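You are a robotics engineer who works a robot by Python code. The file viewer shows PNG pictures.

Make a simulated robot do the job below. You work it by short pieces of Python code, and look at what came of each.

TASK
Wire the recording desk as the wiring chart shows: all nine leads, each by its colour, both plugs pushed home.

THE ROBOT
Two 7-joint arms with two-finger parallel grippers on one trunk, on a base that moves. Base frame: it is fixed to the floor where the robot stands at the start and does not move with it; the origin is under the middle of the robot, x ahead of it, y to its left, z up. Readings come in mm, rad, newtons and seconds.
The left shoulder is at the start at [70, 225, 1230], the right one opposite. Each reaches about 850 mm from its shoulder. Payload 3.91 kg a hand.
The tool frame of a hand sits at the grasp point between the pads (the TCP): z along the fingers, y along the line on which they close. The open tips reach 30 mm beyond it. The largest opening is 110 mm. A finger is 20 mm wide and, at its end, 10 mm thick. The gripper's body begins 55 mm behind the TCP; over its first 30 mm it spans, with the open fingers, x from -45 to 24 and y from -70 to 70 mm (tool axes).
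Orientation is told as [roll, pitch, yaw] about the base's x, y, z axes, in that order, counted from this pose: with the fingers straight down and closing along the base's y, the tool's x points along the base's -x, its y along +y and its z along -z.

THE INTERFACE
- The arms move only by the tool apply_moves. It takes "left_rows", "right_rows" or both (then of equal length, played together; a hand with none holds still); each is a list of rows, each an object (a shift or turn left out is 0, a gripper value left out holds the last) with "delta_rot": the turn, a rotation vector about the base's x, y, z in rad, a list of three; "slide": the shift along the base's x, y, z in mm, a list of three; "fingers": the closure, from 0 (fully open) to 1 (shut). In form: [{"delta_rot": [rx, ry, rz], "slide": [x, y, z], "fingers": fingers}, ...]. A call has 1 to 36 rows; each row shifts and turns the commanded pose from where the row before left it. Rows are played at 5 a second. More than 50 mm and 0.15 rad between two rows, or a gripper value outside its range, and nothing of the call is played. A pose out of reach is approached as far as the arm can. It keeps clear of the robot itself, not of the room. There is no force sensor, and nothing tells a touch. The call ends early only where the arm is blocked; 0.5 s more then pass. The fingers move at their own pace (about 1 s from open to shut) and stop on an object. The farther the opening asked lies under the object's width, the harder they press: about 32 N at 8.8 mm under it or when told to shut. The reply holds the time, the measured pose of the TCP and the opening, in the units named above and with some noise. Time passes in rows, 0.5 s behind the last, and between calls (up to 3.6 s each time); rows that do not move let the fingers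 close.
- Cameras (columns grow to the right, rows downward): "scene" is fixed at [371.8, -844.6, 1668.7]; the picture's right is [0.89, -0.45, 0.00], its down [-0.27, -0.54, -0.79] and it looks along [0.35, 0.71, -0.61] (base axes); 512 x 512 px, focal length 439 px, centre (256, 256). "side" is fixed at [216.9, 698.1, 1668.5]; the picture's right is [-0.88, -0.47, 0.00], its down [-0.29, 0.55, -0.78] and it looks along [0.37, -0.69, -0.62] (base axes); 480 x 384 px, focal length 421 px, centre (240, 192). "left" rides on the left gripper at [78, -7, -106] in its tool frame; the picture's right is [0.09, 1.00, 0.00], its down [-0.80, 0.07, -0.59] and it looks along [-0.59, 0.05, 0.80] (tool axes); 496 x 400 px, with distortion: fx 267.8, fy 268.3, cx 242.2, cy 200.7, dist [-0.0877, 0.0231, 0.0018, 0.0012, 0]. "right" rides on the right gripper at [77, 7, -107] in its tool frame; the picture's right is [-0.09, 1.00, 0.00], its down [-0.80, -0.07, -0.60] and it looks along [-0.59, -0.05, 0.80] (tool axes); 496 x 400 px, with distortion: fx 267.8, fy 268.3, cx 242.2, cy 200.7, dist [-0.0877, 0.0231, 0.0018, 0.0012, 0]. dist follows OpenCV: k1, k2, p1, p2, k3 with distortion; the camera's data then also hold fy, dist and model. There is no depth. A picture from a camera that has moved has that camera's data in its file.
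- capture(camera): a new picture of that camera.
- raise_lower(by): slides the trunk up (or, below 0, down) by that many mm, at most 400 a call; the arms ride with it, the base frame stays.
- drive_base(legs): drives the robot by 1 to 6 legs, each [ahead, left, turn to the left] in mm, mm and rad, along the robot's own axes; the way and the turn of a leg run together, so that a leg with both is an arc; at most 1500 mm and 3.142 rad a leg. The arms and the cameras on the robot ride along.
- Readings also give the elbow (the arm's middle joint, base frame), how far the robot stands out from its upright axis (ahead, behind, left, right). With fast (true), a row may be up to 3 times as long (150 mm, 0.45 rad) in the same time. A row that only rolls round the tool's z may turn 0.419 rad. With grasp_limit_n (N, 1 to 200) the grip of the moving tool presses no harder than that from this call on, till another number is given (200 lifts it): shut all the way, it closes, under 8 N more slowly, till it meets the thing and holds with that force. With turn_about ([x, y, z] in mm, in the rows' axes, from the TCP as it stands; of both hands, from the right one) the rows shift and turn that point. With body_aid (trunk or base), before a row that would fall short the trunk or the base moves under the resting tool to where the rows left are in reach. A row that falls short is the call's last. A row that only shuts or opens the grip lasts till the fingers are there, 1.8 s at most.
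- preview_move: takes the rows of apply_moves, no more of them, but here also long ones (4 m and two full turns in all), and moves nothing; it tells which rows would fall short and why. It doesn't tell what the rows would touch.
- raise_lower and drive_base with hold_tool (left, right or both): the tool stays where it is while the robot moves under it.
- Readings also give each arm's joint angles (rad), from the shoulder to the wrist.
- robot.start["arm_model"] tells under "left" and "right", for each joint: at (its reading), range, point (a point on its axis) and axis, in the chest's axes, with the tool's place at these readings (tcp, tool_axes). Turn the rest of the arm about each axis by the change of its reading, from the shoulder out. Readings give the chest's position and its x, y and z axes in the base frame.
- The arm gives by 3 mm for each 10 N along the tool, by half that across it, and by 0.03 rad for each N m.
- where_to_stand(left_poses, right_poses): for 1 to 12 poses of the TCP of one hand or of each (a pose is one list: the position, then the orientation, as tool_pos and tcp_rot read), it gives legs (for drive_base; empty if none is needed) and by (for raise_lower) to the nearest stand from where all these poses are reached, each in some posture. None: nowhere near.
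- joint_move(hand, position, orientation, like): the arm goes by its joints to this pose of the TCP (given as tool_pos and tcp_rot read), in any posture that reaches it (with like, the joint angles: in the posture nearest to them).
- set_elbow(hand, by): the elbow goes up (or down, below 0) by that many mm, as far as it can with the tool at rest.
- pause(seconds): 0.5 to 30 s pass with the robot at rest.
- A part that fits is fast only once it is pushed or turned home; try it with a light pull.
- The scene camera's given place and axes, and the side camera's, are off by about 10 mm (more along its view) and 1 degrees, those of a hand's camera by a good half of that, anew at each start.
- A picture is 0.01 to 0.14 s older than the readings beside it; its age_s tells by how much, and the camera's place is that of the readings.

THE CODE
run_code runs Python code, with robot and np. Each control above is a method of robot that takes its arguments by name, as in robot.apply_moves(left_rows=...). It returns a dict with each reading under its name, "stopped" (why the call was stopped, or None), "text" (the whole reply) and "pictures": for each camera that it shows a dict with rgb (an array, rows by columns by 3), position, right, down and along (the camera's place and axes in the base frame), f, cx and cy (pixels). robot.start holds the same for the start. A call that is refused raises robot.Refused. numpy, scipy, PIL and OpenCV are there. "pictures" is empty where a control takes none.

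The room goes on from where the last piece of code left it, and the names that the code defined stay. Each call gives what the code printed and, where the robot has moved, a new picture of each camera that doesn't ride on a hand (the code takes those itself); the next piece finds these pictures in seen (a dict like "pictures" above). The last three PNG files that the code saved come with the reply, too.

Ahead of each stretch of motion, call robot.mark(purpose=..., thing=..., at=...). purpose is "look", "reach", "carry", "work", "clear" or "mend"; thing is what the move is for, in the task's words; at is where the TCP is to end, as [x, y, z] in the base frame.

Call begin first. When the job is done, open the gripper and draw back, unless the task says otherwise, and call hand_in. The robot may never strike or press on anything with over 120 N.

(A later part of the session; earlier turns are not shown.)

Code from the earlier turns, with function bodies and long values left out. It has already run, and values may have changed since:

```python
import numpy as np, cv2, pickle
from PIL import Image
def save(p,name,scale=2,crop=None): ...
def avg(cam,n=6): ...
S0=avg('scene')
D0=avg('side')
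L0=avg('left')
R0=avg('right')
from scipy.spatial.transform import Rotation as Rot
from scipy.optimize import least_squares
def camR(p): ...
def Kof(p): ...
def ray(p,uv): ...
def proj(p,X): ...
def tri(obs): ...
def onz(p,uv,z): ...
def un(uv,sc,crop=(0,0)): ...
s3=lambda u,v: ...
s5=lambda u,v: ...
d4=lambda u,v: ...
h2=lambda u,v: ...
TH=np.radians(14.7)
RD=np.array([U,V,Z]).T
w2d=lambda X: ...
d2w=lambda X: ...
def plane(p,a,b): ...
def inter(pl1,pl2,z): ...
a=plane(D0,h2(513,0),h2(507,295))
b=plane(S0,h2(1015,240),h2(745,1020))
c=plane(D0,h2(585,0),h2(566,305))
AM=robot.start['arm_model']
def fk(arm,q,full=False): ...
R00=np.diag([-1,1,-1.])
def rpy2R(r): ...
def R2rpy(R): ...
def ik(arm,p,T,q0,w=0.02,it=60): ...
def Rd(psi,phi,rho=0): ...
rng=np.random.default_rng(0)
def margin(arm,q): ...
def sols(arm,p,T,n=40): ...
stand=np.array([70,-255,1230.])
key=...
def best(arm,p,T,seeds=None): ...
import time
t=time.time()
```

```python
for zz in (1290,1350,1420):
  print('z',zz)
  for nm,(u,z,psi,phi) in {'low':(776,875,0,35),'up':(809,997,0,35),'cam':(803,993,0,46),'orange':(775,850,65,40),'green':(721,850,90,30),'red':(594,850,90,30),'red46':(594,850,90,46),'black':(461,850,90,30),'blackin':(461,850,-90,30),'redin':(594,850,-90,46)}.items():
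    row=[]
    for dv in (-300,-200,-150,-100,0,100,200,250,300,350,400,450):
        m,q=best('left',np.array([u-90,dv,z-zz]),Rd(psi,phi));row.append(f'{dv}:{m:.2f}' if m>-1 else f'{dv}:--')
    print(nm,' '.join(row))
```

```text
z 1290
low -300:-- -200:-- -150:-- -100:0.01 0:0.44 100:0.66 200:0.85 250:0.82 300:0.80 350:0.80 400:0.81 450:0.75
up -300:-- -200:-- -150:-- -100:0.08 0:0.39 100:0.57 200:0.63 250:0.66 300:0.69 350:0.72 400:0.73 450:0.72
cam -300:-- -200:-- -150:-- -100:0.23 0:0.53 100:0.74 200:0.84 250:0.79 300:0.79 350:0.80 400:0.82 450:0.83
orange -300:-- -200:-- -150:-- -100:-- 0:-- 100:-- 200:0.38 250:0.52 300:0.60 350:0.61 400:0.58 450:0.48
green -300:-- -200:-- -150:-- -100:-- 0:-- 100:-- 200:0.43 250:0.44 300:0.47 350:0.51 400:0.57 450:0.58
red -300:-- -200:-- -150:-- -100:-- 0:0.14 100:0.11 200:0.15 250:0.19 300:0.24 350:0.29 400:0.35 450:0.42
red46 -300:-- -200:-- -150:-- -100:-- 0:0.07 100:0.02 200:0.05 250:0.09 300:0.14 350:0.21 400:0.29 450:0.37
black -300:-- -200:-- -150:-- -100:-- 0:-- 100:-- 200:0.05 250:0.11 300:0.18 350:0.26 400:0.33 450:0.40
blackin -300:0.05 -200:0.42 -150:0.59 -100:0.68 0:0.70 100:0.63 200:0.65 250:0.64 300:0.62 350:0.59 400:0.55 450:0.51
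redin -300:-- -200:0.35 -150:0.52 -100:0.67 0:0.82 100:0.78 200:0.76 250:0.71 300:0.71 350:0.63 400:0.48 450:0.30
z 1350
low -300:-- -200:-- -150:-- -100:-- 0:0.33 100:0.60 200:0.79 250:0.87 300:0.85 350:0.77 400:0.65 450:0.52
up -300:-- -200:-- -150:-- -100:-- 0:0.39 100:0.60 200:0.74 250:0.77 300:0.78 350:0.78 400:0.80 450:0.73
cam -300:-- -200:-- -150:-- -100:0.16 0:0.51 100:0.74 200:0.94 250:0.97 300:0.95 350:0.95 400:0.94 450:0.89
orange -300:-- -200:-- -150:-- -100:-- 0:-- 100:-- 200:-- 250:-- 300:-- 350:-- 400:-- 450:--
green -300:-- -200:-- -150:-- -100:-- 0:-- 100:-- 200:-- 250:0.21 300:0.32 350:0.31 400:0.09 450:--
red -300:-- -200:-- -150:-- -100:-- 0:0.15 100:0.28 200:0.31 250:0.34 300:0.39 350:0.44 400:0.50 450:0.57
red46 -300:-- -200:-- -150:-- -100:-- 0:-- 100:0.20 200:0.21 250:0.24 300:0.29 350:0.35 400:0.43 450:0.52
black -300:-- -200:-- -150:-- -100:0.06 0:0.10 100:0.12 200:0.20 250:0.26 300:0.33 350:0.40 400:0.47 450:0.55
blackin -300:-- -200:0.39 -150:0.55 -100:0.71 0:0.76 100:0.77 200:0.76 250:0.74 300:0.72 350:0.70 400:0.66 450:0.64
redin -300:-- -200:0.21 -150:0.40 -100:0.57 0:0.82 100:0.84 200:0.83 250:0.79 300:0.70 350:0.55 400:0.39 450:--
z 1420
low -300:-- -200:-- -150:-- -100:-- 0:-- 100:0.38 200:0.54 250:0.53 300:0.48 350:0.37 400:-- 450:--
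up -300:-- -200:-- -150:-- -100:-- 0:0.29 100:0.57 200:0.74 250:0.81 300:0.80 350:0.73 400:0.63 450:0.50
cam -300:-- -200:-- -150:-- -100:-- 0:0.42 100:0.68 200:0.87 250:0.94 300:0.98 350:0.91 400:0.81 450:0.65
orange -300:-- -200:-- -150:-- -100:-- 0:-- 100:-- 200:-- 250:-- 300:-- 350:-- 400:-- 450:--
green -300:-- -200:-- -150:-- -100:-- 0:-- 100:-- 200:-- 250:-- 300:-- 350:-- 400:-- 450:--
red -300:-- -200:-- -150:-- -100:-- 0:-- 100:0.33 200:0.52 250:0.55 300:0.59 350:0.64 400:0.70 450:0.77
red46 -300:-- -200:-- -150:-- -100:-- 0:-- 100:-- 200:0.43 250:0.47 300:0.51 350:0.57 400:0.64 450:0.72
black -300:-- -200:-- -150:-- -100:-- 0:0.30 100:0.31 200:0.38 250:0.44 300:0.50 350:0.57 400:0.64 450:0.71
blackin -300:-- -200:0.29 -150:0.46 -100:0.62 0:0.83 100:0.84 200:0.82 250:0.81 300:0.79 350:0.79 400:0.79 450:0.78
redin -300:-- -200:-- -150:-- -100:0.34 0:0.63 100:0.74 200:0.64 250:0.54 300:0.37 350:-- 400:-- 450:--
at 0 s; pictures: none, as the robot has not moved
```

```python
ST=robot.start
def upd(r):
    global ST
    ST=r
    if r.get('stopped'): print('STOPPED',r['stopped'])
    return r
def base_d():
    x,y,h=ST['robot x, y, heading'];return w2d([x,y,0])[:2],h
def drive_to(u,v,hold=None):
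    x,y,h=ST['robot x, y, heading'];t=d2w([u,v,0])[:2]-[x,y];dth=TH-h
    Rm=np.array([[np.cos(h),np.sin(h)],[-np.sin(h),np.cos(h)]]);b=Rm@t
    if abs(dth)>1e-3:
        Vm=np.array([[np.sin(dth),-(1-np.cos(dth))],[1-np.cos(dth),np.sin(dth)]])/dth;b=np.linalg.solve(Vm,b)
    kw={} if hold is None else {'hold_tool':hold}
    r=upd(robot.drive_base(legs=[[float(b[0]),float(b[1]),float(dth)]],**kw));print('base',base_d());return r
def pose(arm,r=None):
    r=r or ST
    return w2d(r[arm+'_tool_pos']),RD.T@rpy2R(r[arm+'_tcp_rot'])
def angles(R):
    M=R@R00.T;a=Rot.from_matrix(M).as_euler('ZXY',degrees=True);return np.array([a[0],-a[2],a[1]])
def show():
    for a in('left','right'):
        p,R=pose(a);print(a,p.round(1),angles(R).round(2),'gap',ST[a+'_finger_gap'],'q',np.round(ST[a+'_joint angles'],2),'elb',w2d(ST[a+'_elbow']).round(0))
    print('t',ST['time'],'chest',w2d(ST['chest position']).round(0))
robot.mark(purpose='reach',thing='orange lead',at=d2w([770,80,850]).tolist())
r=drive_to(88,-212);print(r['text'])
r=upd(robot.raise_lower(by=60));show()
```

```text
base (array([  91.139, -214.55 ]), 0.246)
time: 2.3
left_tool_pos: [330.5, 270.9, 1135.9]
left_tcp_rot: [0.001, 0.002, 0.25]
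left_finger_gap: 110.2
left_joint angles: [0.421, 2.421, -0.222, 2.299, -1.206, 0.759, 2.159]
left_elbow: [30.3, 230.6, 1444.0]
right_tool_pos: [619.8, -356.0, 1165.3]
right_tcp_rot: [0.0, 0.002, 0.251]
right_finger_gap: 109.8
right_joint angles: [-0.246, 2.45, 0.494, 1.965, -1.257, 0.803, 2.438]
right_elbow: [381.2, -541.8, 1456.5]
trunk travel left (down, up): [-725.0, 215.0]
robot x, y, heading: [142.6, -184.4, 0.246]
stands out: [477.0, 265.0, 503.0, 489.0]
chest position: [142.0, -181.8, 1229.0]
chest axes: [[0.9689, 0.2475, -0.0028], [-0.2475, 0.9689, 0.0], [0.0028, 0.0007, 1.0]]
left [ 388.8  179.  1194. ] [-0.38 -0.17 -0.06] gap 110.2 q [ 0.42  2.42 -0.22  2.3  -1.21  0.76  2.16] elb [  89.  216. 1504.]
right [ 510.1 -500.6 1224.6] [-0.32 -0.17  0.  ] gap 109.8 q [-0.25  2.45  0.49  1.97 -1.25  0.8   2.44] elb [ 231. -622. 1517.]
t 3.6 chest [  92. -210. 1290.]
at 4 s; pictures: scene, side
```

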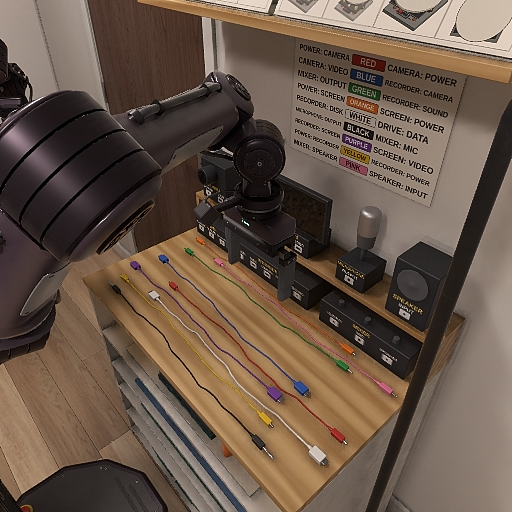

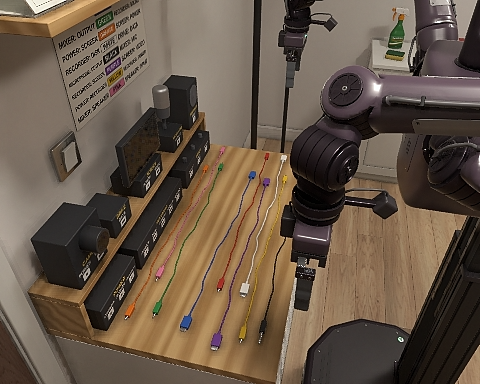

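```python
DB=[]
def snap(cam,n=4,tag=''):
    p=avg(cam,n);p=dict(p)
    p['cam']=cam;p['tag']=tag
    for k in ['position','right','down','along']: p[k]=w2d(p[k])
    if cam in('left','right'): p['tp'],p['tR']=pose(cam);p['gap']=ST[cam+'_finger_gap']
    p['i']=len(DB);DB.append(p);return p
def todesk(p,cam):
    p=dict(p);p['cam']=cam
    for k in ['position','right','down','along']: p[k]=w2d(p[k])
    return p
S0d=todesk(S0,'scene');D0d=todesk(D0,'side')
a=snap('left');b=snap('right');S1=snap('scene');D1=snap('side')
save(a,'l.png');save(b,'r.png')
for c in (a,b): print((c['position']-c['tp'])@c['tR'], c['tR'].T@camR(c))
def chest():
    return w2d(ST['chest position']),RD.T@np.array(ST['chest axes']).T
def ikd(arm,p,R,q0=None):
    c,C=chest()
    if q0 is None: return best(arm,C.T@(np.array(p)-c),C.T@R)
    return ik(arm,C.T@(np.array(p)-c),C.T@R,q0)
tg={'left':([620,0,1020],Rd(0,35)),'right':([620,-450,1020],Rd(0,35))}
for arm in tg:
    m,q=ikd(arm,*tg[arm]);q0=np.array(ST[arm+'_joint angles']);print(arm,m,q)
    c,C=chest()
    for s in np.linspace(0,1,9):
        p,T,P,_=fk(arm,q0+(q-q0)*s,True);print((c+C@p).round(0),(c+C@P[3]).round(0),angles(C@T).round(0))
```

```text
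[  77.894   -6.    -108.161] [[ 0.088 -0.801 -0.592]
 [ 0.996  0.07   0.053]
 [-0.001 -0.595  0.804]]
[  77.688    7.863 -105.467] [[-0.09  -0.801 -0.591]
 [ 0.996 -0.071 -0.055]
 [ 0.002 -0.594  0.805]]
left 0.43687912393749606 [ 0.102  0.103 -0.188  2.076  0.504 -1.557 -0.285]
[ 386.  179. 1196.] [  89.  216. 1501.] [-0. -0.  0.]
[ 477.  136. 1163.] [ 123.  271. 1442.] [-28.  19.  -1.]
[ 559.   77. 1163.] [ 155.  305. 1368.] [-43.  41.   9.]
[ 622.   35. 1189.] [ 184.  314. 1286.] [-41.  61.  22.]
[ 667.   27. 1218.] [ 205.  298. 1203.] [-25.  78.  27.]
[ 691.   49. 1217.] [ 219.  259. 1126.] [-8. 84. 25.]
[ 692.   72. 1172.] [ 223.  200. 1062.] [ 4. 76. 19.]
[ 668.   62. 1095.] [ 220.  125. 1017.] [ 6. 57. 12.]
[ 620.   -0. 1020.] [210.  41. 995.] [ 0. 35. -0.]
right 0.4535154968777919 [ 1.567  1.083 -1.728  2.021 -1.013 -0.543  2.367]
[ 507. -500. 1226.] [ 232. -620. 1516.] [-0. -0. -0.]
[ 511. -585. 1223.] [ 180. -661. 1488.] [-11.   9.   3.]
[ 507. -643. 1193.] [ 144. -694. 1444.] [-19.  14.   7.]
[ 509. -664. 1146.] [ 130. -718. 1390.] [-24.  17.  12.]
[ 525. -649. 1095.] [ 140. -732. 1338.] [-24.  18.  16.]
[ 550. -606. 1053.] [ 170. -736. 1295.] [-21.  20.  17.]
[ 577. -548. 1027.] [ 215. -730. 1270.] [-15.  24.  15.]
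[ 601. -491. 1017.] [ 266. -715. 1267.] [-7. 29. 10.]
[ 620. -450. 1020.] [ 314. -692. 1287.] [ 0. 35.  0.]
at 4 s; pictures: l.png, r.png
```

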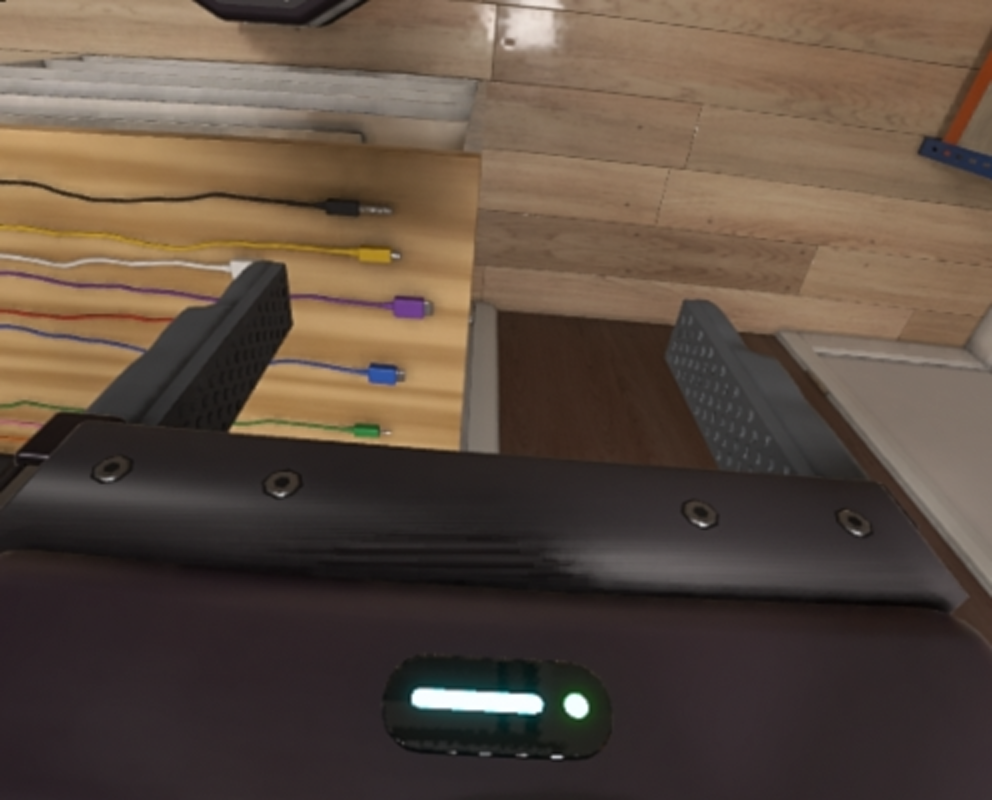

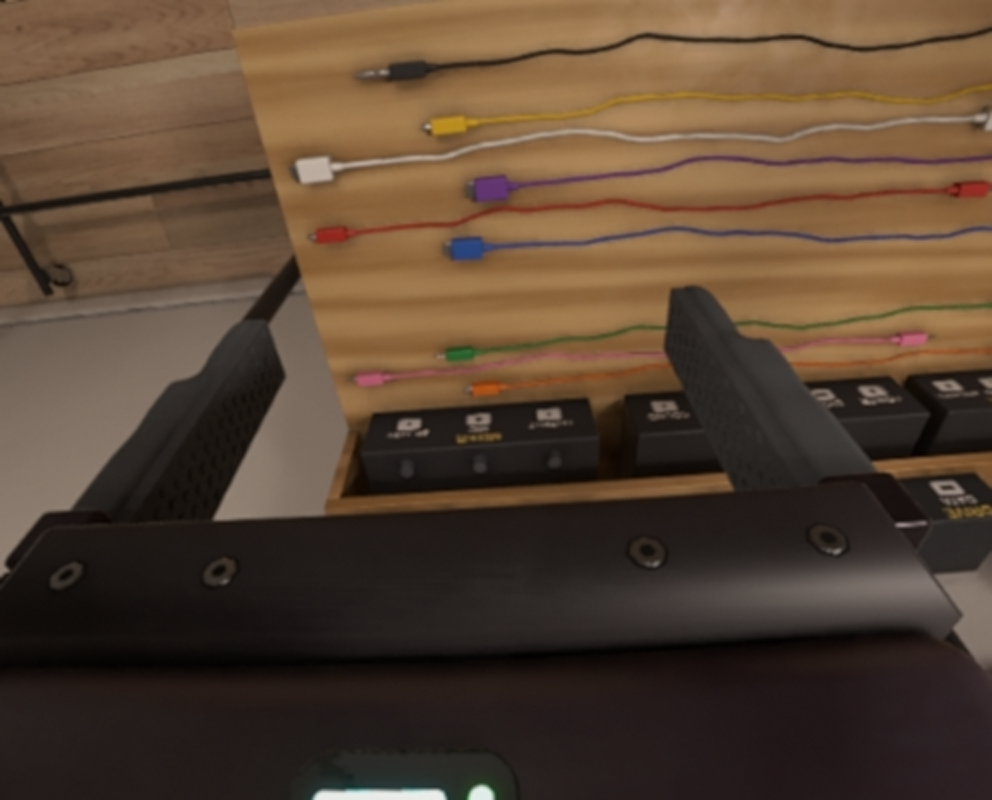

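```python
t=time.time()
for cam in('left','right'):
    ps=[robot.capture(camera=cam)['pictures'][cam] for i in range(12)]
    P=np.array([p['position'] for p in ps]);A=np.array([p['along'] for p in ps])
    print(P.mean(0),P.std(0),A.std(0)*1000,np.std([p['rgb'].astype(float) for p in ps],0).mean())
print(time.time()-t)
print(robot.capture(camera='left'))
```

```text
[ 257.   246.9 1302.4] [0. 0. 0.] [0. 0. 0.] 4.940879572392162
[ 543.5 -366.4 1330.3] [0. 0. 0.] [0. 0. 0.] 3.8915500343714093
12.359686136245728
{'stopped': None, 'text': 'taken', 'taken': '', 'pictures': {'left': {'position': array([ 257. ,  246.9, 1302.4]), 'right': array([-0.332,  0.943,  0.   ]), 'down': array([0.76 , 0.267, 0.592]), 'along': array([ 0.559,  0.197, -0.806]), 'f': 267.8, 'cx': 242.2, 'cy': 200.7, 'fy': 268.3, 'dist': array([-0.088,  0.023,  0.002,  0.001,  0.   ]), 'model': 'radial', 'age_s': 0.022, 'rgb': array([[[ 72,  57,  40],
        [ 72,  56,  37],
        [ 98,  80,  57],
        ...,
        [140, 109,  84],
        [140, 109,  83],
        [140, 109,  84]],

       [[173, 153, 130],
        [172, 153, 128],
        [174, 153, 127],
        ...,
        [138, 107,  82],
        [140, 110,  84],
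        [141, 110,  84]],

       [[181, 157, 130],
        [182, 158, 130],
        [183, 160, 130],
        ...,
        [137, 106,  80],
        [139, 108,  83],
        [142, 111,  86]],

       ...,

       [[ 48,  37,  42],
        [ 47,  36,  42],
        [ 46,  36,  41],
        ...,
        [ 61,  50,  55],
        [ 61,  50,  54],
        [ 60,  48,  53]],

       [[ 48,  38,  43],
        [ 48,  38,  43],
        [ 49,  38,  43],
        ...,
        [ 61,  50,  54],
        [ 63,  52,  56],
        [ 62,  50,  55]],

       [[ 48,  39,  43],
        [ 49,  39,  43],
        [ 49,  39,  43],
        ...,
        [ 62,  50,  54],
        [ 62,  50,  55],
        [ 61,  49,  53]]], shape=(400, 496, 3), dtype=uint8)}}}
at 4 s; pictures: none, as the robot has not moved
```

```python
tg={'left':([630,20,1010],Rd(0,35)),'right':([630,-430,1010],Rd(0,35))}
QL={}
for arm in tg:
  for seed in ([0.5,0.5,-0.5,2.0,-0.3,-1.3,0.7],[0.8,0.7,-0.9,2.0,-0.6,-1.1,1.3]):
    q,e=ikd(arm,*tg[arm],q0=seed);q0=np.array(ST[arm+'_joint angles']);print(arm,e,q)
    c,C=chest()
    for s in np.linspace(0,1,7):
        p,T,P,_=fk(arm,q0+(q-q0)*s,True);print((c+C@p).round(0),(c+C@P[3]).round(0),angles(C@T).round(0))
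    QL[arm]=q
```

```text
left 2.2268977449914727e-07 [ 0.129 -0.062  0.189  2.018 -0.657 -1.523  0.466]
[ 386.  179. 1196.] [  89.  216. 1501.] [-0. -0.  0.]
[ 488.  136. 1161.] [ 136.  288. 1413.] [-25.  20.   0.]
[ 576.   83. 1159.] [ 180.  314. 1301.] [-34.  42.   8.]
[ 640.   56. 1170.] [ 212.  291. 1185.] [-28.  59.  14.]
[ 674.   60. 1157.] [ 229.  222. 1084.] [-14.  66.  13.]
[ 673.   62. 1097.] [ 230.  119. 1017.] [-2. 57.  7.]
[ 630.   20. 1010.] [218.  -1. 996.] [-0. 35. -0.]
left 3.7752284255113977e-07 [ 0.669  0.88  -0.636  1.935 -1.338 -0.837  2.091]
[ 386.  179. 1196.] [  89.  216. 1501.] [-0. -0.  0.]
[ 434.  193. 1164.] [ 107.  267. 1445.] [-0.  9. -1.]
[ 481.  193. 1127.] [ 134.  300. 1380.] [ 0. 17. -3.]
[ 526.  176. 1088.] [ 170.  314. 1313.] [ 1. 22. -3.]
[ 567.  142. 1052.] [ 211.  307. 1248.] [ 2. 27. -3.]
[ 603.   89. 1024.] [ 255.  281. 1190.] [ 1. 31. -2.]
[ 630.   20. 1010.] [ 298.  237. 1143.] [ 0. 35.  0.]
right 1.6538472652437364e-05 [ 0.13  -0.034  0.122  2.01  -0.628 -1.52   0.499]
[ 507. -500. 1226.] [ 232. -620. 1516.] [-0. -0. -0.]
[ 564. -551. 1205.] [ 200. -700. 1427.] [12. 22.  5.]
[ 610. -589. 1176.] [ 177. -735. 1310.] [15. 42.  1.]
[ 640. -608. 1135.] [ 169. -718. 1189.] [ 8. 55. -3.]
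[ 654. -596. 1083.] [ 176. -653. 1084.] [-1. 57. -5.]
[ 651. -536. 1032.] [ 195. -551. 1015.] [-5. 49. -4.]
[ 630. -430. 1010.] [ 216. -428.  996.] [ 0. 35.  0.]
right 5.2925733369749754e-05 [ 0.66   0.801 -0.607  1.916 -1.388 -0.89   2.092]
[ 507. -500. 1226.] [ 232. -620. 1516.] [-0. -0. -0.]
[ 525. -587. 1210.] [ 192. -679. 1463.] [-9. 11.  3.]
[ 533. -642. 1164.] [ 170. -719. 1391.] [-15.  18.   5.]
[ 545. -653. 1101.] [ 172. -735. 1309.] [-18.  22.   7.]
[ 568. -615. 1042.] [ 198. -728. 1231.] [-16.  24.   7.]
[ 600. -536. 1008.] [ 245. -696. 1168.] [-9. 28.  5.]
[ 630. -430. 1010.] [ 302. -644. 1129.] [-0. 35. -0.]
at 4 s; pictures: none, as the robot has not moved
```

```python
def wpose(p,R): return d2w(p).tolist(),R2rpy(RD@R).tolist()
CMD={}
for arm in('left','right'):
    q,e=ikd(arm,*tg[arm],q0=[0.25,0.35,-0.25,2.0,-1.0,-1.35,1.2]);print(q,e)
    P,O=wpose(*tg[arm])
    robot.mark(purpose='reach',thing='orange lead',at=P)
    try:
        r=upd(robot.joint_move(hand=arm,position=P,orientation=O,like=q.tolist()));CMD[arm]=(np.array(tg[arm][0],float),tg[arm][1])
    except robot.Refused as ex: print('refused',ex)
    show()
def sv(p,name,scale=2,crop=None):
    im=p['rgb'][::-1,::-1].copy() if p['cam'] in('left','right') else p['rgb']
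    save(im,name,scale,crop)
a=snap('left');b=snap('right')
sv(a,'l.png',3,(0,130,496,400));sv(b,'r.png',3,(0,130,496,400))
for c in (a,b): print((c['position']-c['tp'])@c['tR'])
```

```text
[ 0.275 -0.115  0.342  1.925 -1.4   -1.565  1.046] 7.16828860725622e-05
left [ 630.2   18.5 1010.1] [ 0.17 35.18  0.05] gap 110.2 q [ 0.24 -0.11  0.32  1.96 -1.3  -1.55  0.96] elb [ 248.  -12. 1007.]
right [ 508.8 -501.8 1225. ] [-0.32 -0.11  0.  ] gap 109.8 q [-0.24  2.45  0.49  1.97 -1.26  0.8   2.44] elb [ 228. -623. 1514.]
t 9.7 chest [  93. -212. 1290.]
[ 0.262 -0.085  0.259  1.927 -1.345 -1.557  1.068] 1.1482627339739731e-05
left [ 630.2   20.3 1010. ] [ 0.24 35.18  0.14] gap 110.2 q [ 0.25 -0.11  0.33  1.96 -1.32 -1.56  0.98] elb [ 252.  -10. 1004.]
right [ 630.3 -430.1 1010.4] [ 0.02 34.78  0.24] gap 109.8 q [ 0.24 -0.09  0.26  1.95 -1.28 -1.56  1.  ] elb [ 246. -415. 1004.]
t 15.8 chest [  93. -212. 1290.]
[  78.768   -6.274 -105.337]
[  80.256    7.43  -104.764]
at 16 s; pictures: scene, side, l.png, r.png
```

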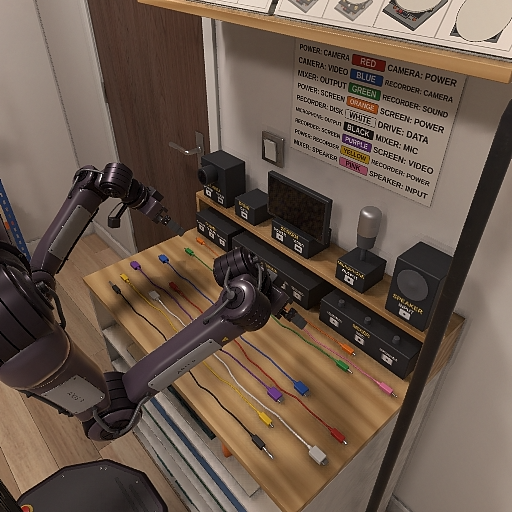

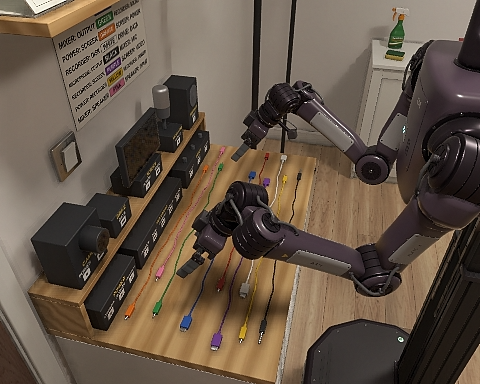

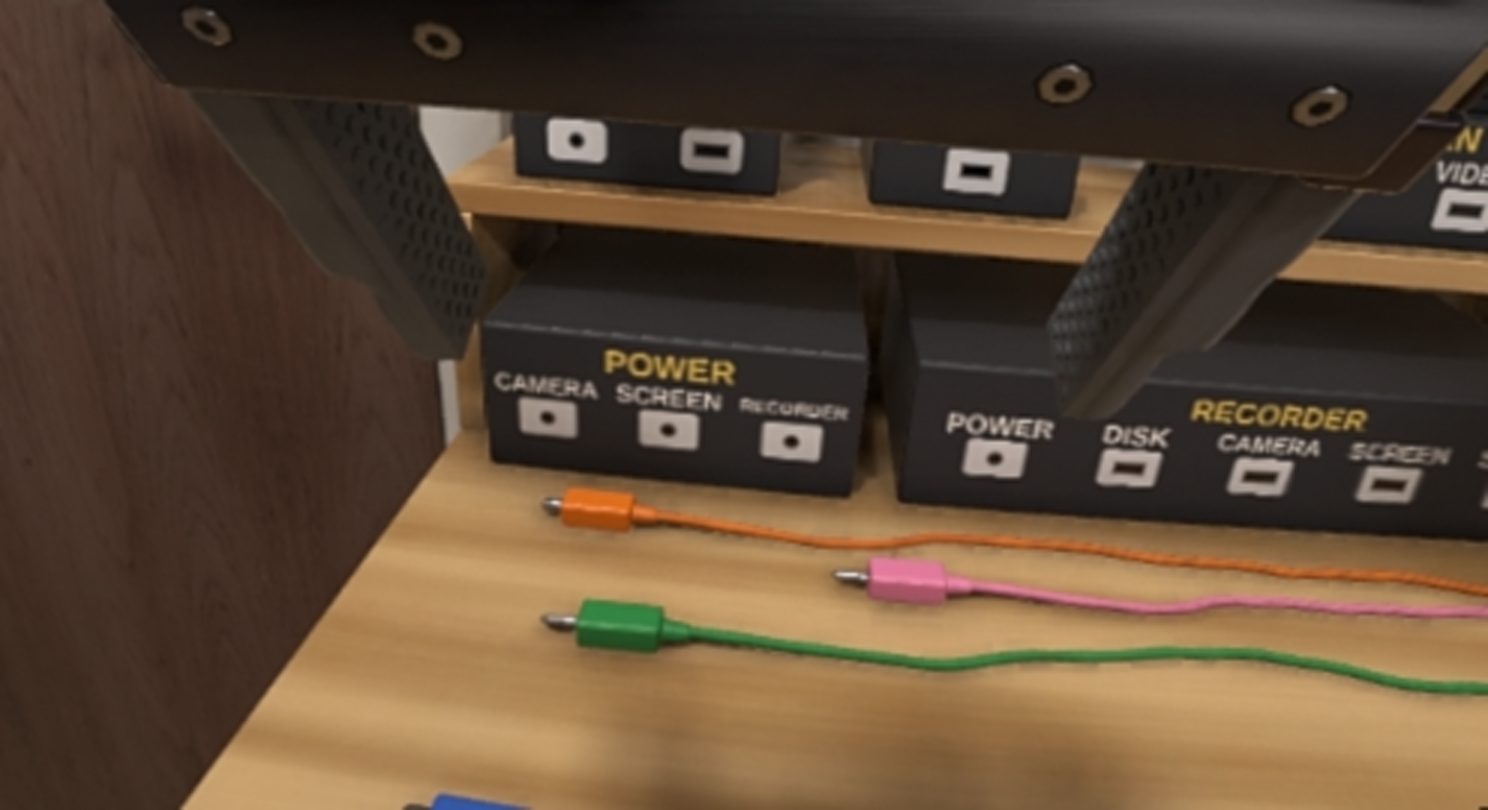

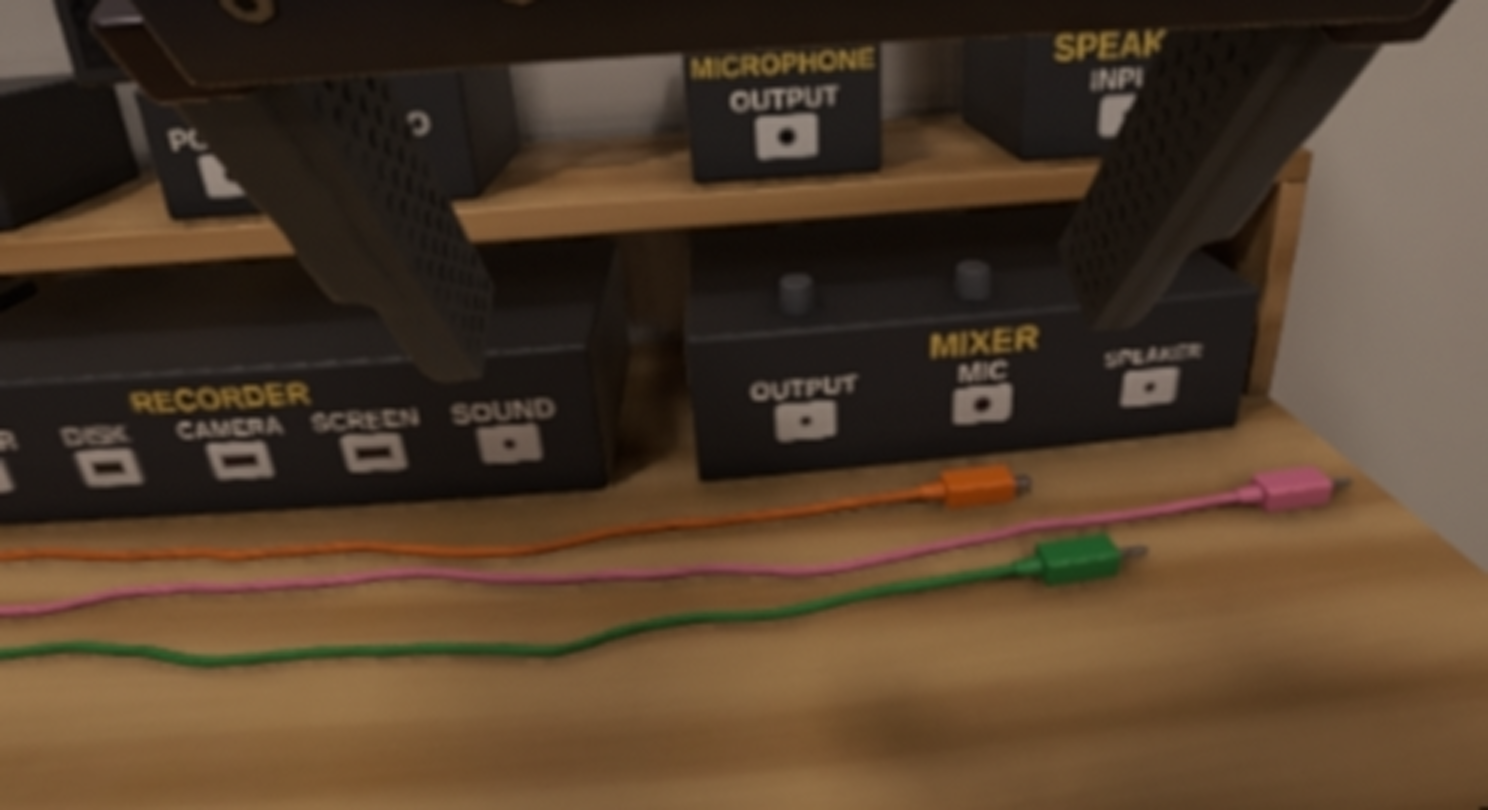

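```python
SK={'cam_pow':[844,120,971],'cam_vid':[844,59,971],'drive':[845,-56,971],'scr_pow':[845,-205,971],'scr_vid':[845,-279,971],'mic':[845,-449,970],'spk':[845,-604,970],
'p1':[811,125,851],'p2':[811,69,851],'p3':[811,13,851],'r1':[811,-75,850],'r2':[811,-136,850],'r3':[811,-197,850],'r4':[811,-257,850],'r5':[811,-319,850],'m1':[811,-447,850],'m2':[811,-529,850],'m3':[811,-610,850]}
SK={k:np.array(v,float) for k,v in SK.items()}
def rect(p,o,ex,ey,w,h,res,interp=cv2.INTER_CUBIC):
    xs=(np.arange(int(w/res))-(int(w/res)-1)/2)*res;ys=(np.arange(int(h/res))-(int(h/res)-1)/2)*res
    gx,gy=np.meshgrid(xs,ys);X=np.array(o)+gx[...,None]*np.array(ex)+gy[...,None]*np.array(ey)
    uv=proj(p,X.reshape(-1,3)).reshape(gx.shape+(2,)).astype(np.float32)
    return cv2.remap(p['rgb'],uv[...,0],uv[...,1],interp)
EX=np.array([0,-1,0.]);EY=np.array([0,0,-1.])
def sheet(ims,n,name):
    h,w=ims[0].shape[:2];ims=list(ims)+[np.zeros_like(ims[0])]*(-len(ims)%n)
    Image.fromarray(np.vstack([np.hstack(ims[i:i+n]) for i in range(0,len(ims),n)])).save(name)
A0,B0=a,b
ims=[]
for p,ks in((a,['cam_pow','cam_vid','drive','p1','p2','p3','r1','r2','r3','r4']),(b,['r2','r3','r4','r5','m1','m2','m3','mic'])):
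    for k in ks:
        im=rect(p,SK[k],EX,EY,50,50,0.2);cv2.drawMarker(im,(125,125),(255,0,0),cv2.MARKER_CROSS,10);cv2.putText(im,k,(5,240),0,.6,(0,255,0));ims.append(im)
sheet(ims,6,'a.png')
```

```text
at 16 s; pictures: a.png
```

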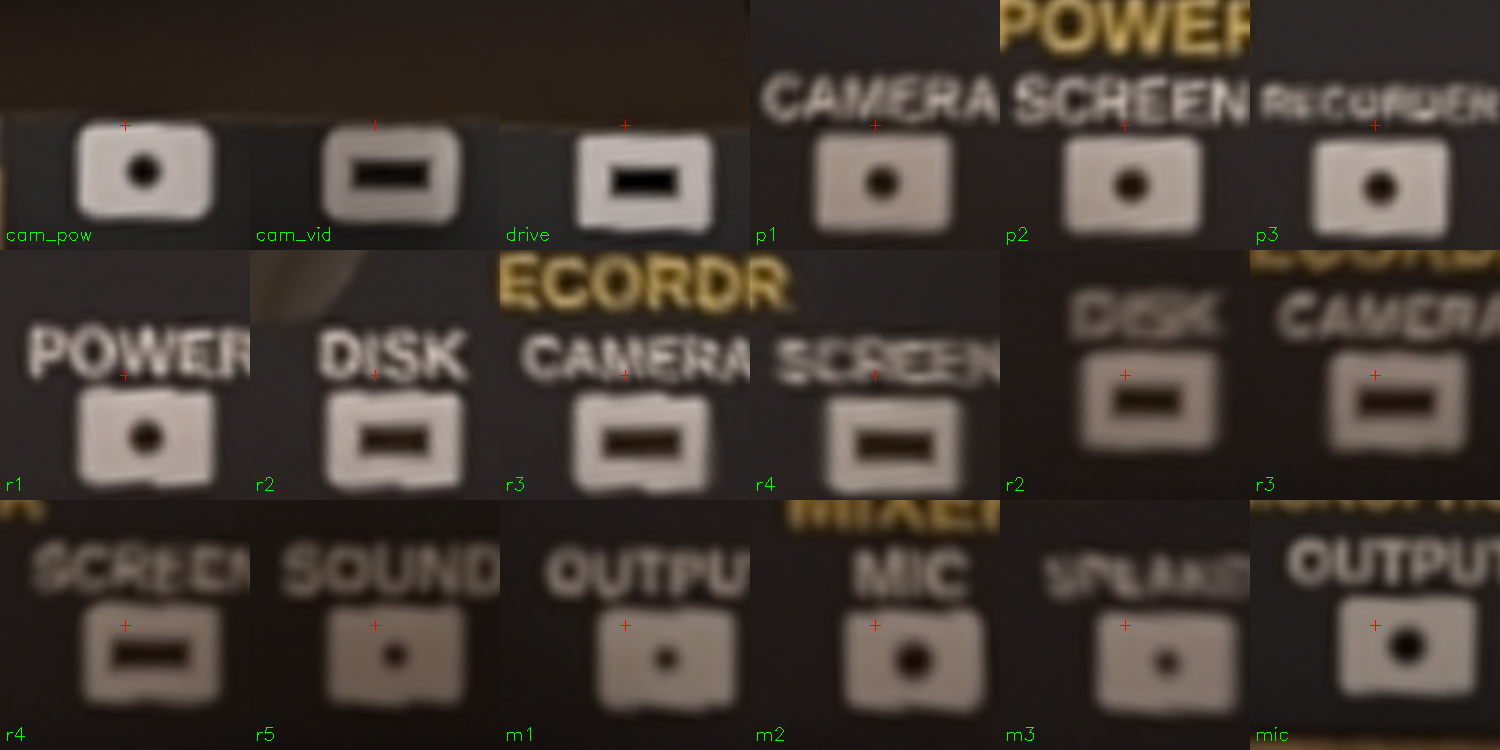

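```python
from scipy.special import erf
KIND={'cam_pow':'bar','cam_vid':'hdmi','drive':'usb','scr_pow':'bar','scr_vid':'hdmi','mic':'big','spk':'jack','p1':'bar','p2':'bar','p3':'bar','r1':'bar','r2':'usb','r3':'hdmi','r4':'hdmi','r5':'jack','m1':'jack','m2':'big','m3':'jack'}
HOLE={'bar':(6.4,0),'jack':(4.4,0),'big':(7.2,0),'hdmi':(15.2,5.6),'usb':(13,5.4)}
def rays(p,uv):
    d=np.array(p.get('dist',np.zeros(5)),float)
    n=cv2.undistortPointsIter(np.array(uv,float).reshape(-1,1,2),Kof(p),d,None,None,(cv2.TERM_CRITERIA_COUNT|cv2.TERM_CRITERIA_EPS,30,1e-9))[:,0]
    return np.c_[n,np.ones(len(n))]@camR(p).T
def onu(p,uv,u):
    d=rays(p,uv);return p['position']+d*((u-p['position'][0])/d[:,0])[:,None]
PW,PH=27.,19.5
def findsock(p,k,X0,search=18,mask=None,free=False,plot=None):
    # coarse
    res=.5;im=rect(p,X0,EX,EY,2*search+36,2*search+26,res).astype(np.float32).min(2)
    gx,gy=np.meshgrid((np.arange(68)-33.5)*res,(np.arange(48)-23.5)*res);a,b=HOLE[KIND[k]]
    hole=(gx**2+gy**2<a*a/4) if b==0 else (abs(gx)<a/2)&(abs(gy)<b/2)
    T=cv2.GaussianBlur((((abs(gx)<PW/2)&(abs(gy)<PH/2))&~hole).astype(np.float32),(0,0),1.5)
    m=cv2.matchTemplate(im,T,cv2.TM_CCOEFF_NORMED);_,sc,_,loc=cv2.minMaxLoc(m)
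    X=X0+EX*(loc[0]-(m.shape[1]-1)/2)*res+EY*(loc[1]-(m.shape[0]-1)/2)*res
    c=proj(p,[X+EX*i*17+EY*j*13 for i in(-1,1) for j in(-1,1)]);x0,y0=np.floor(c.min(0)).astype(int)-3;x1,y1=np.ceil(c.max(0)).astype(int)+4
    H,W=p['rgb'].shape[:2]
    if x0<0 or y0<0 or x1>W or y1>H: return None
    ss=4;gx,gy=np.meshgrid((np.arange((x1-x0)*ss)+.5)/ss-.5+x0,(np.arange((y1-y0)*ss)+.5)/ss-.5+y0)
    Q=onu(p,np.c_[gx.ravel(),gy.ravel()],X[0])-X;qx=(Q@EX).reshape(gx.shape);qy=(Q@EY).reshape(gx.shape)
    px=np.linalg.norm(Q[1]-Q[0])
    dn=lambda A:A.reshape(A.shape[0]//ss,ss,A.shape[1]//ss,ss).mean((1,3))
    I=p['rgb'][y0:y1,x0:x1].astype(float).mean(2)
    w=(abs(dn(qx))<16)&(dn(qy)<12.5)&(dn(qy)>-10.8)
    if mask is not None: w&=mask[y0:y1,x0:x1]
    S=lambda d:np.clip(.5+d/(1.5*px),0,1)
    def f(t,ret=False):
        x=qx-t[0];y=qy-t[1];aa,bb,pw,ph=(a,b,PW,PH) if not free else t[3:7]
        pl=S(pw/2-abs(x))*S(ph/2-abs(y));ho=S(aa/2-np.hypot(x,y)) if b==0 else S(aa/2-abs(x))*S(bb/2-abs(y))
        pl=dn(cv2.GaussianBlur(pl,(0,0),abs(t[2])*ss+.01));ho=dn(cv2.GaussianBlur(ho,(0,0),abs(t[2])*ss+.01))
        A=np.stack([pl[w],ho[w],np.ones(w.sum()),(pl*dn(x))[w],(pl*dn(y))[w]],1);co=np.linalg.lstsq(A,I[w],rcond=None)[0]
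        return (A@co-I[w])/co[0]*100
    t0=[0,0,.7]+([a,b,PW,PH] if free else [])
    r=least_squares(f,np.array(t0)+1e-3,diff_step=None,x_scale=1,loss='soft_l1',f_scale=8,jac='3-point',max_nfev=25)
    Xf=X+EX*r.x[0]+EY*r.x[1]
    return dict(X=Xf,uv=proj(p,Xf)[0],sc=sc,rms=np.sqrt(np.mean(r.fun**2)),t=r.x)
for p,ks in((a,['cam_pow','cam_vid','drive','p1','p2','p3','r1','r2','r3','r4']),(b,['r2','r3','r4','r5','m1','m2','m3','mic'])):
    for k in ks:
        o=findsock(p,k,SK[k],free=True);print(k,o['X'],round(o['sc'],2),round(o['rms'],1),o['t'][2:])
def bright(p,g=0.55):
    q=dict(p);q['rgb']=((p['rgb']/255.)**g*255).astype(np.uint8);return q
save(bright(DB[0]),'l.png',3,(0,100,496,300));save(bright(DB[1]),'r.png',3,(0,120,496,320))
```

```text
cam_pow [844.    116.106 961.769] 0.98 6.3 [   0.69     6.63  -101.746   26.568   18.723]
cam_vid [844.     55.766 961.067] 0.96 6.7 [ 0.842 15.441  5.716 27.117 18.587]
drive [845.    -59.866 959.521] 0.98 4.3 [ 0.671 13.245  5.514 26.683 18.799]
p1 [811.    123.37  839.459] 0.98 2.9 [   0.691    6.559 -576.707   26.856   18.951]
p2 [811.     67.524 839.001] 0.98 4.0 [   0.655    6.739 -746.326   26.994   19.004]
p3 [811.     11.88  838.364] 0.98 3.9 [   0.655    6.615 -203.553   26.635   18.899]
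r1 [811.    -79.203 837.543] 0.97 5.9 [  0.656   6.727 237.456  26.692  19.059]
r2 [ 811.    -139.755  836.976] 0.97 5.3 [ 0.676 14.116  5.841 26.607 18.996]
r3 [ 811.    -200.201  836.389] 0.97 5.7 [ 0.774 15.937  5.881 26.629 18.959]
r4 [ 811.    -260.616  835.84 ] 0.97 4.8 [ 0.718 15.834  5.869 26.077 18.653]
r2 [ 811.    -140.711  844.897] 0.96 3.7 [ 1.121 14.281  5.504 26.73  19.325]
r3 [ 811.    -201.477  844.566] 0.97 3.7 [ 0.971 16.182  5.434 27.057 19.242]
r4 [ 811.    -262.265  844.275] 0.97 4.2 [ 1.081 16.332  5.214 27.113 19.646]
r5 [ 811.    -323.149  843.973] 0.98 4.3 [   0.891    4.639 -302.435   27.067   19.464]
m1 [ 811.    -455.37   843.233] 0.98 4.3 [   0.923    4.101 -638.46    27.486   19.834]
m2 [ 811.    -536.834  842.926] 0.97 4.2 [  0.98    7.418 988.434  27.924  20.063]
m3 [ 811.    -618.343  842.472] 0.98 3.5 [   0.873    4.919 -100.795   27.65    19.794]
mic [ 845.    -455.511  965.84 ] 0.99 3.0 [  0.854   7.322 170.423  27.099  19.175]
at 16 s; pictures: l.png, r.png
```

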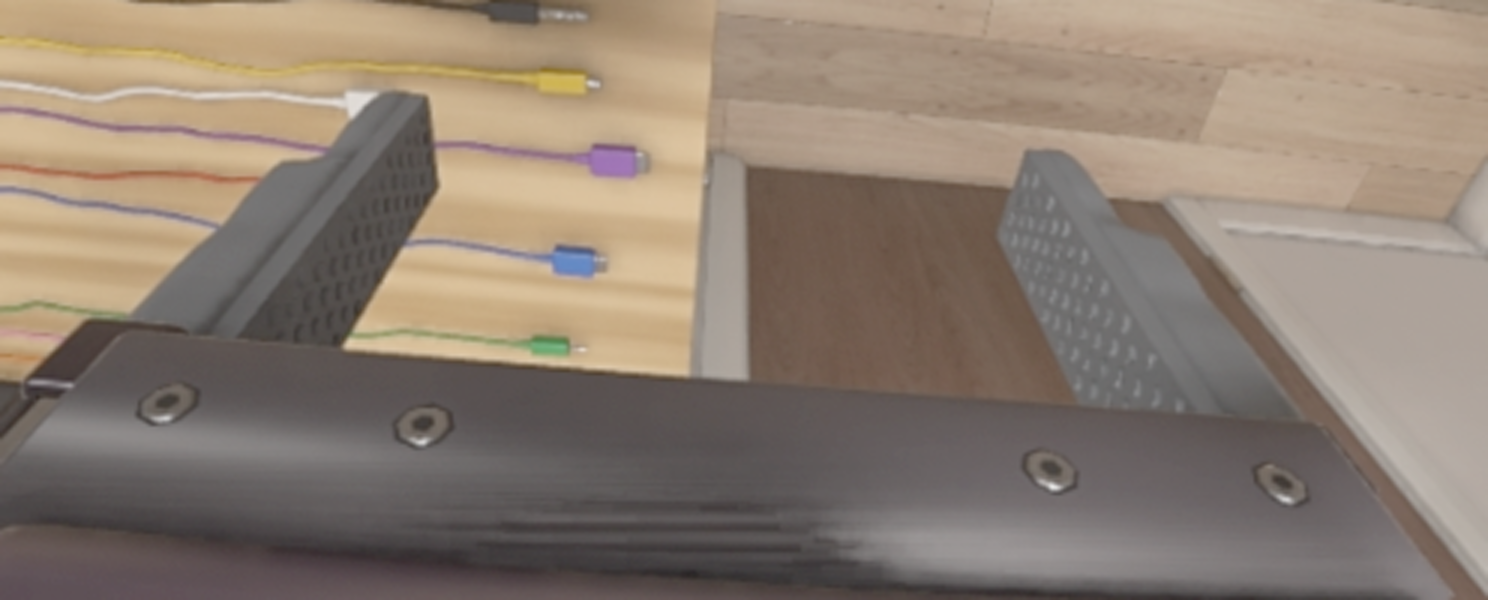

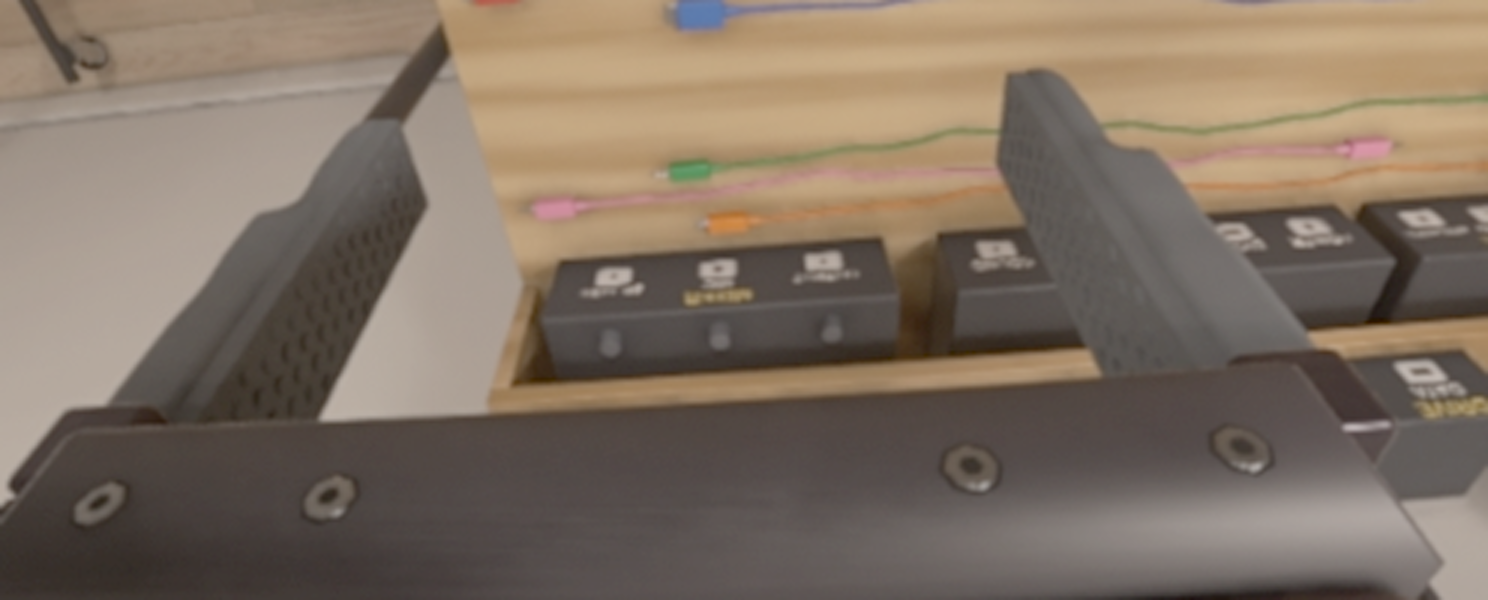

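```python
PW,PH=26.8,19.0
HOLE={'bar':(6.6,0),'jack':(4.5,0),'big':(7.3,0),'hdmi':(15.6,5.7),'usb':(13.4,5.5)}
NOM={}
for cam,cs in(('left',(DB[0],A0)),('right',(DB[1],B0))):
    for c in cs: print(cam,(c['position']-c['tp'])@c['tR'],Rot.from_matrix(c['tR'].T@camR(c)).as_rotvec())
for cam,sg in(('left',-1),('right',1)):
    t=np.array([78,-7,-106.]) if cam=='left' else np.array([77,7,-107.])
    Rm=Rot.from_matrix([c['tR'].T@camR(c) for c in DB if c['cam']==cam]).mean().as_matrix()
    NOM[cam]=(t,Rm)
def mkcam(base,t,R):
    q=dict(base);q['position']=np.array(t);q['right'],q['down'],q['along']=R.T;return q
fl=lambda u,v:un((u,v),3,(0,100));fr=lambda u,v:un((u,v),3,(0,120))
FP={'left':{-1:[fl(428,97),fl(439,186),fl(240,340),fl(345,345)],1:[fl(1025,151),fl(998,236),fl(1192,412),fl(1078,405)]},
'right':{-1:[fr(402,122),fr(427,203),fr(188,422),fr(318,418)],1:[fr(1006,74),fr(997,163),fr(1172,370),fr(1102,374)]}}
SC={'left':[fl(168,403),fl(423,426),fl(1050,471),fl(1281,484)],'right':[fr(99,502),fr(329,497),fr(971,467),fr(1241,448)]}
for cam in NOM:
    c=mkcam(A0,*NOM[cam])
    for s in(-1,1):
        d=rays(c,FP[cam][s]);print(cam,s,(c['position']+d*((55*s-c['position'][1])/d[:,1])[:,None]).round(1).tolist())
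    d=rays(c,SC[cam]);print((c['position']+d*((22-c['position'][0])/d[:,0])[:,None]).round(1).tolist())
```

```text
left [  77.894   -6.    -108.161] [-0.515 -0.47   1.428]
left [  78.768   -6.274 -105.337] [-0.512 -0.47   1.429]
right [  77.688    7.863 -105.467] [-0.479 -0.527  1.598]
right [  80.256    7.43  -104.764] [-0.481 -0.529  1.597]
left -1 [[20.2, -55.0, 27.5], [2.5, -55.0, 27.3], [20.4, -55.0, -40.5], [2.2, -55.0, -19.4]]
left 1 [[17.2, 55.0, 31.9], [-1.6, 55.0, 31.7], [16.3, 55.0, -37.5], [-2.9, 55.0, -16.2]]
[[22.0, -56.0, -52.2], [22.0, -30.9, -52.8], [22.0, 29.5, -53.6], [22.0, 54.3, -53.9]]
right -1 [[18.1, -55.0, 14.9], [2.2, -55.0, 13.5], [19.5, -55.0, -53.4], [1.3, -55.0, -36.8]]
right 1 [[7.0, 55.0, 37.1], [-12.7, 55.0, 36.2], [2.8, 55.0, -38.8], [-13.6, 55.0, -23.5]]
[[22.0, -56.1, -65.2], [22.0, -33.1, -65.4], [22.0, 22.0, -65.5], [22.0, 44.4, -65.6]]
at 16 s; pictures: none, as the robot has not moved
```

```python
def addpic(p,cam,r):
    q=todesk(p,cam);q['tp'],q['tR']=pose(cam,r);q['gap']=r[cam+'_finger_gap'];q['i']=len(DB);q['tag']='start';DB.append(q);return q
L0d=addpic(L0,'left',robot.start);R0d=addpic(R0,'right',robot.start)
for p in DB: p['raw']=(np.array(p['position']),camR(p));p['obs']={}
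S0d['raw']=(np.array(S0d['position']),camR(S0d));D0d['raw']=(np.array(D0d['position']),camR(D0d));S0d['obs']={};D0d['obs']={}
def addsock(p,ks,search=18,thr=.75,sig=None,mask=None,verbose=True):
    for k in ks:
        o=findsock(p,k,SK[k],search,mask)
        if o is None: continue
        ok=o['sc']>thr
        if verbose: print(p['cam'],k,(o['X']-SK[k]).round(1),round(o['sc'],2),round(o['rms'],1),'' if ok else 'REJ')
        if ok: p['obs'][k]=(o['uv'],sig or (0.15 if p['cam'] in NOM else 0.2))
addsock(A0,['cam_pow','cam_vid','drive','p1','p2','p3','r1','r2','r3','r4','scr_vid'],verbose=False)
addsock(B0,['r2','r3','r4','r5','m1','m2','m3','mic'],verbose=False)
addsock(S0d,SK,8,.6);addsock(D0d,SK,8,.6,.4);addsock(DB[1],['m1','m2','m3','r5','r1','p3','drive'],18,.7,.25)
```

```text
scene cam_pow [ 0.  -2.5  5.8] 0.91 8.3 
scene cam_vid [ 0.  -3.5  6.2] 0.9 7.9 
scene drive [ 0.  -2.6  5.7] 0.92 8.2 
scene scr_pow [ 0.  -4.7  6.5] 0.93 10.2 
scene scr_vid [ 0.  16.6 10.5] 0.94 0.0 
scene mic [ 0.  -2.6  8.6] 0.94 12.8 
scene spk [ 0.  -3.5  9.2] 0.94 9.9 
scene p1 [ 0.  21.7 11.7] 0.89 0.0 
scene p2 [0.  1.1 3.1] 0.9 0.0 
scene p3 [  0.  -25.2   3.4] 0.88 0.0 
scene r1 [0.  4.2 3.4] 0.87 0.0 
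scene r2 [ 0.  -1.8  4.8] 0.89 12.8 
scene r3 [ 0.  16.2  8.9] 0.9 0.0 
scene r4 [ 0.  16.  10.9] 0.9 0.0 
scene r5 [ 0.  -0.4  5.8] 0.88 14.1 
scene m1 [ 0.  -3.7  6.7] 0.91 15.1 
scene m2 [ 0.  -2.4  7.1] 0.93 15.4 
scene m3 [ 0.  -2.   7.4] 0.92 16.5 
side cam_pow [ 0.  -2.5  1.4] 0.92 11.8 
side cam_vid [  0.  -16.2   4.4] 0.69 0.0 
side drive [ 0.  -2.9 -2.7] 0.91 11.5 
side scr_pow [ 0.  -4.8 -4.7] 0.87 11.1 
side scr_vid [ 0.  -1.2 -5.8] 0.86 9.2 
side mic [  0.  -10.9  -8.5] 0.88 0.0 
side spk [ 0.  22.6  2.6] 0.75 0.0 
side p1 [ 0.  -2.7  0.2] 0.88 16.5 
side p2 [ 0.  -1.9 -0.5] 0.87 14.9 
side p3 [ 0.  -1.3 -1.6] 0.88 14.1 
side r1 [ 0.  -3.7 -2. ] 0.82 16.8 
side r2 [ 0.  -2.2 -3.1] 0.8 15.9 
side r3 [ 0.  -1.2 -3.9] 0.74 13.7 
side r4 [ 0.  -3.3 -5. ] 0.7 13.4 
side r5 [ 0.   3.6 -1.1] 0.73 0.0 
side m1 [ 0.  23.4 -1.1] 0.74 0.0 
side m2 [ 0.  37.1 25.7] 0.59 0.0 REJ
side m3 [ 0.  26.3  7.8] 0.63 0.0 
right m1 [ 0.  -9.6 -5.2] 0.92 4.2 
right m2 [ 0.  -8.3 -5.5] 0.88 5.5 
right m3 [ 0.  -8.5 -5.7] 0.9 5.7 
right r5 [ 0.  -6.2 -4.3] 0.89 5.5 
right r1 [ 0.  -8.8 -3.5] 0.87 4.7 
right p3 [ 0.  -7.3 -4.1] 0.89 3.8 
right drive [  0.  -10.1  -2. ] 0.93 3.6
at 16 s; pictures: none, as the robot has not moved
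```

```python
def zoom(p,uv,w=40,h=25,s=8,rot=True):
    x,y=int(round(uv[0])),int(round(uv[1]));im=cv2.copyMakeBorder(p['rgb'],100,100,100,100,cv2.BORDER_CONSTANT)[y-h+100:y+h+100,x-w+100:x+w+100]
    im=cv2.resize(im,None,fx=s,fy=s,interpolation=cv2.INTER_CUBIC)
    return im[::-1,::-1].copy() if rot and p['cam'] in NOM else im
PL={'orangeL':(781,93),'greenL':(721,70),'pinkL':(758,-39),'blueL':(638,91),'redL':(595,-39),'whiteL':(532,-38),'purpleL':(560,105),'yellowL':(505,75),'blackL':(460,45),'orangeR':(787,-517),'greenR':(739,-540),'pinkR':(762,-648),'blueR':(619,-524),'redR':(593,-653),'purpleR':(564,-496),'whiteR':(530,-654),'yellowR':(507,-528),'blackR':(461,-556)}
ims=[]
for p,ks in((A0,['orangeL','greenL','pinkL','blueL','redL','purpleL']),(B0,['orangeR','greenR','blueR','purpleR']),(DB[0],['blackL','yellowL'])):
    for k in ks: ims.append(zoom(p,proj(p,[*PL[k],825])[0],40,25,6))
sheet(ims,3,'a.png')
```

```text
Traceback (most recent call last):
  File "code18", line 9, in <module>
    for k in ks: ims.append(zoom(p,proj(p,[*PL[k],825])[0],40,25,6))
                            ~~~~^^^^^^^^^^^^^^^^^^^^^^^^^^^^^^^^^^^
  File "code18", line 4, in zoom
    im=cv2.resize(im,None,fx=s,fy=s,interpolation=cv2.INTER_CUBIC)
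cv2.error: OpenCV(4.12.0) /io/opencv/modules/imgproc/src/resize.cpp:4208: error: (-215:Assertion failed) !ssize.empty() in function 'resize'
at 16 s; pictures: none, as the robot has not moved
```

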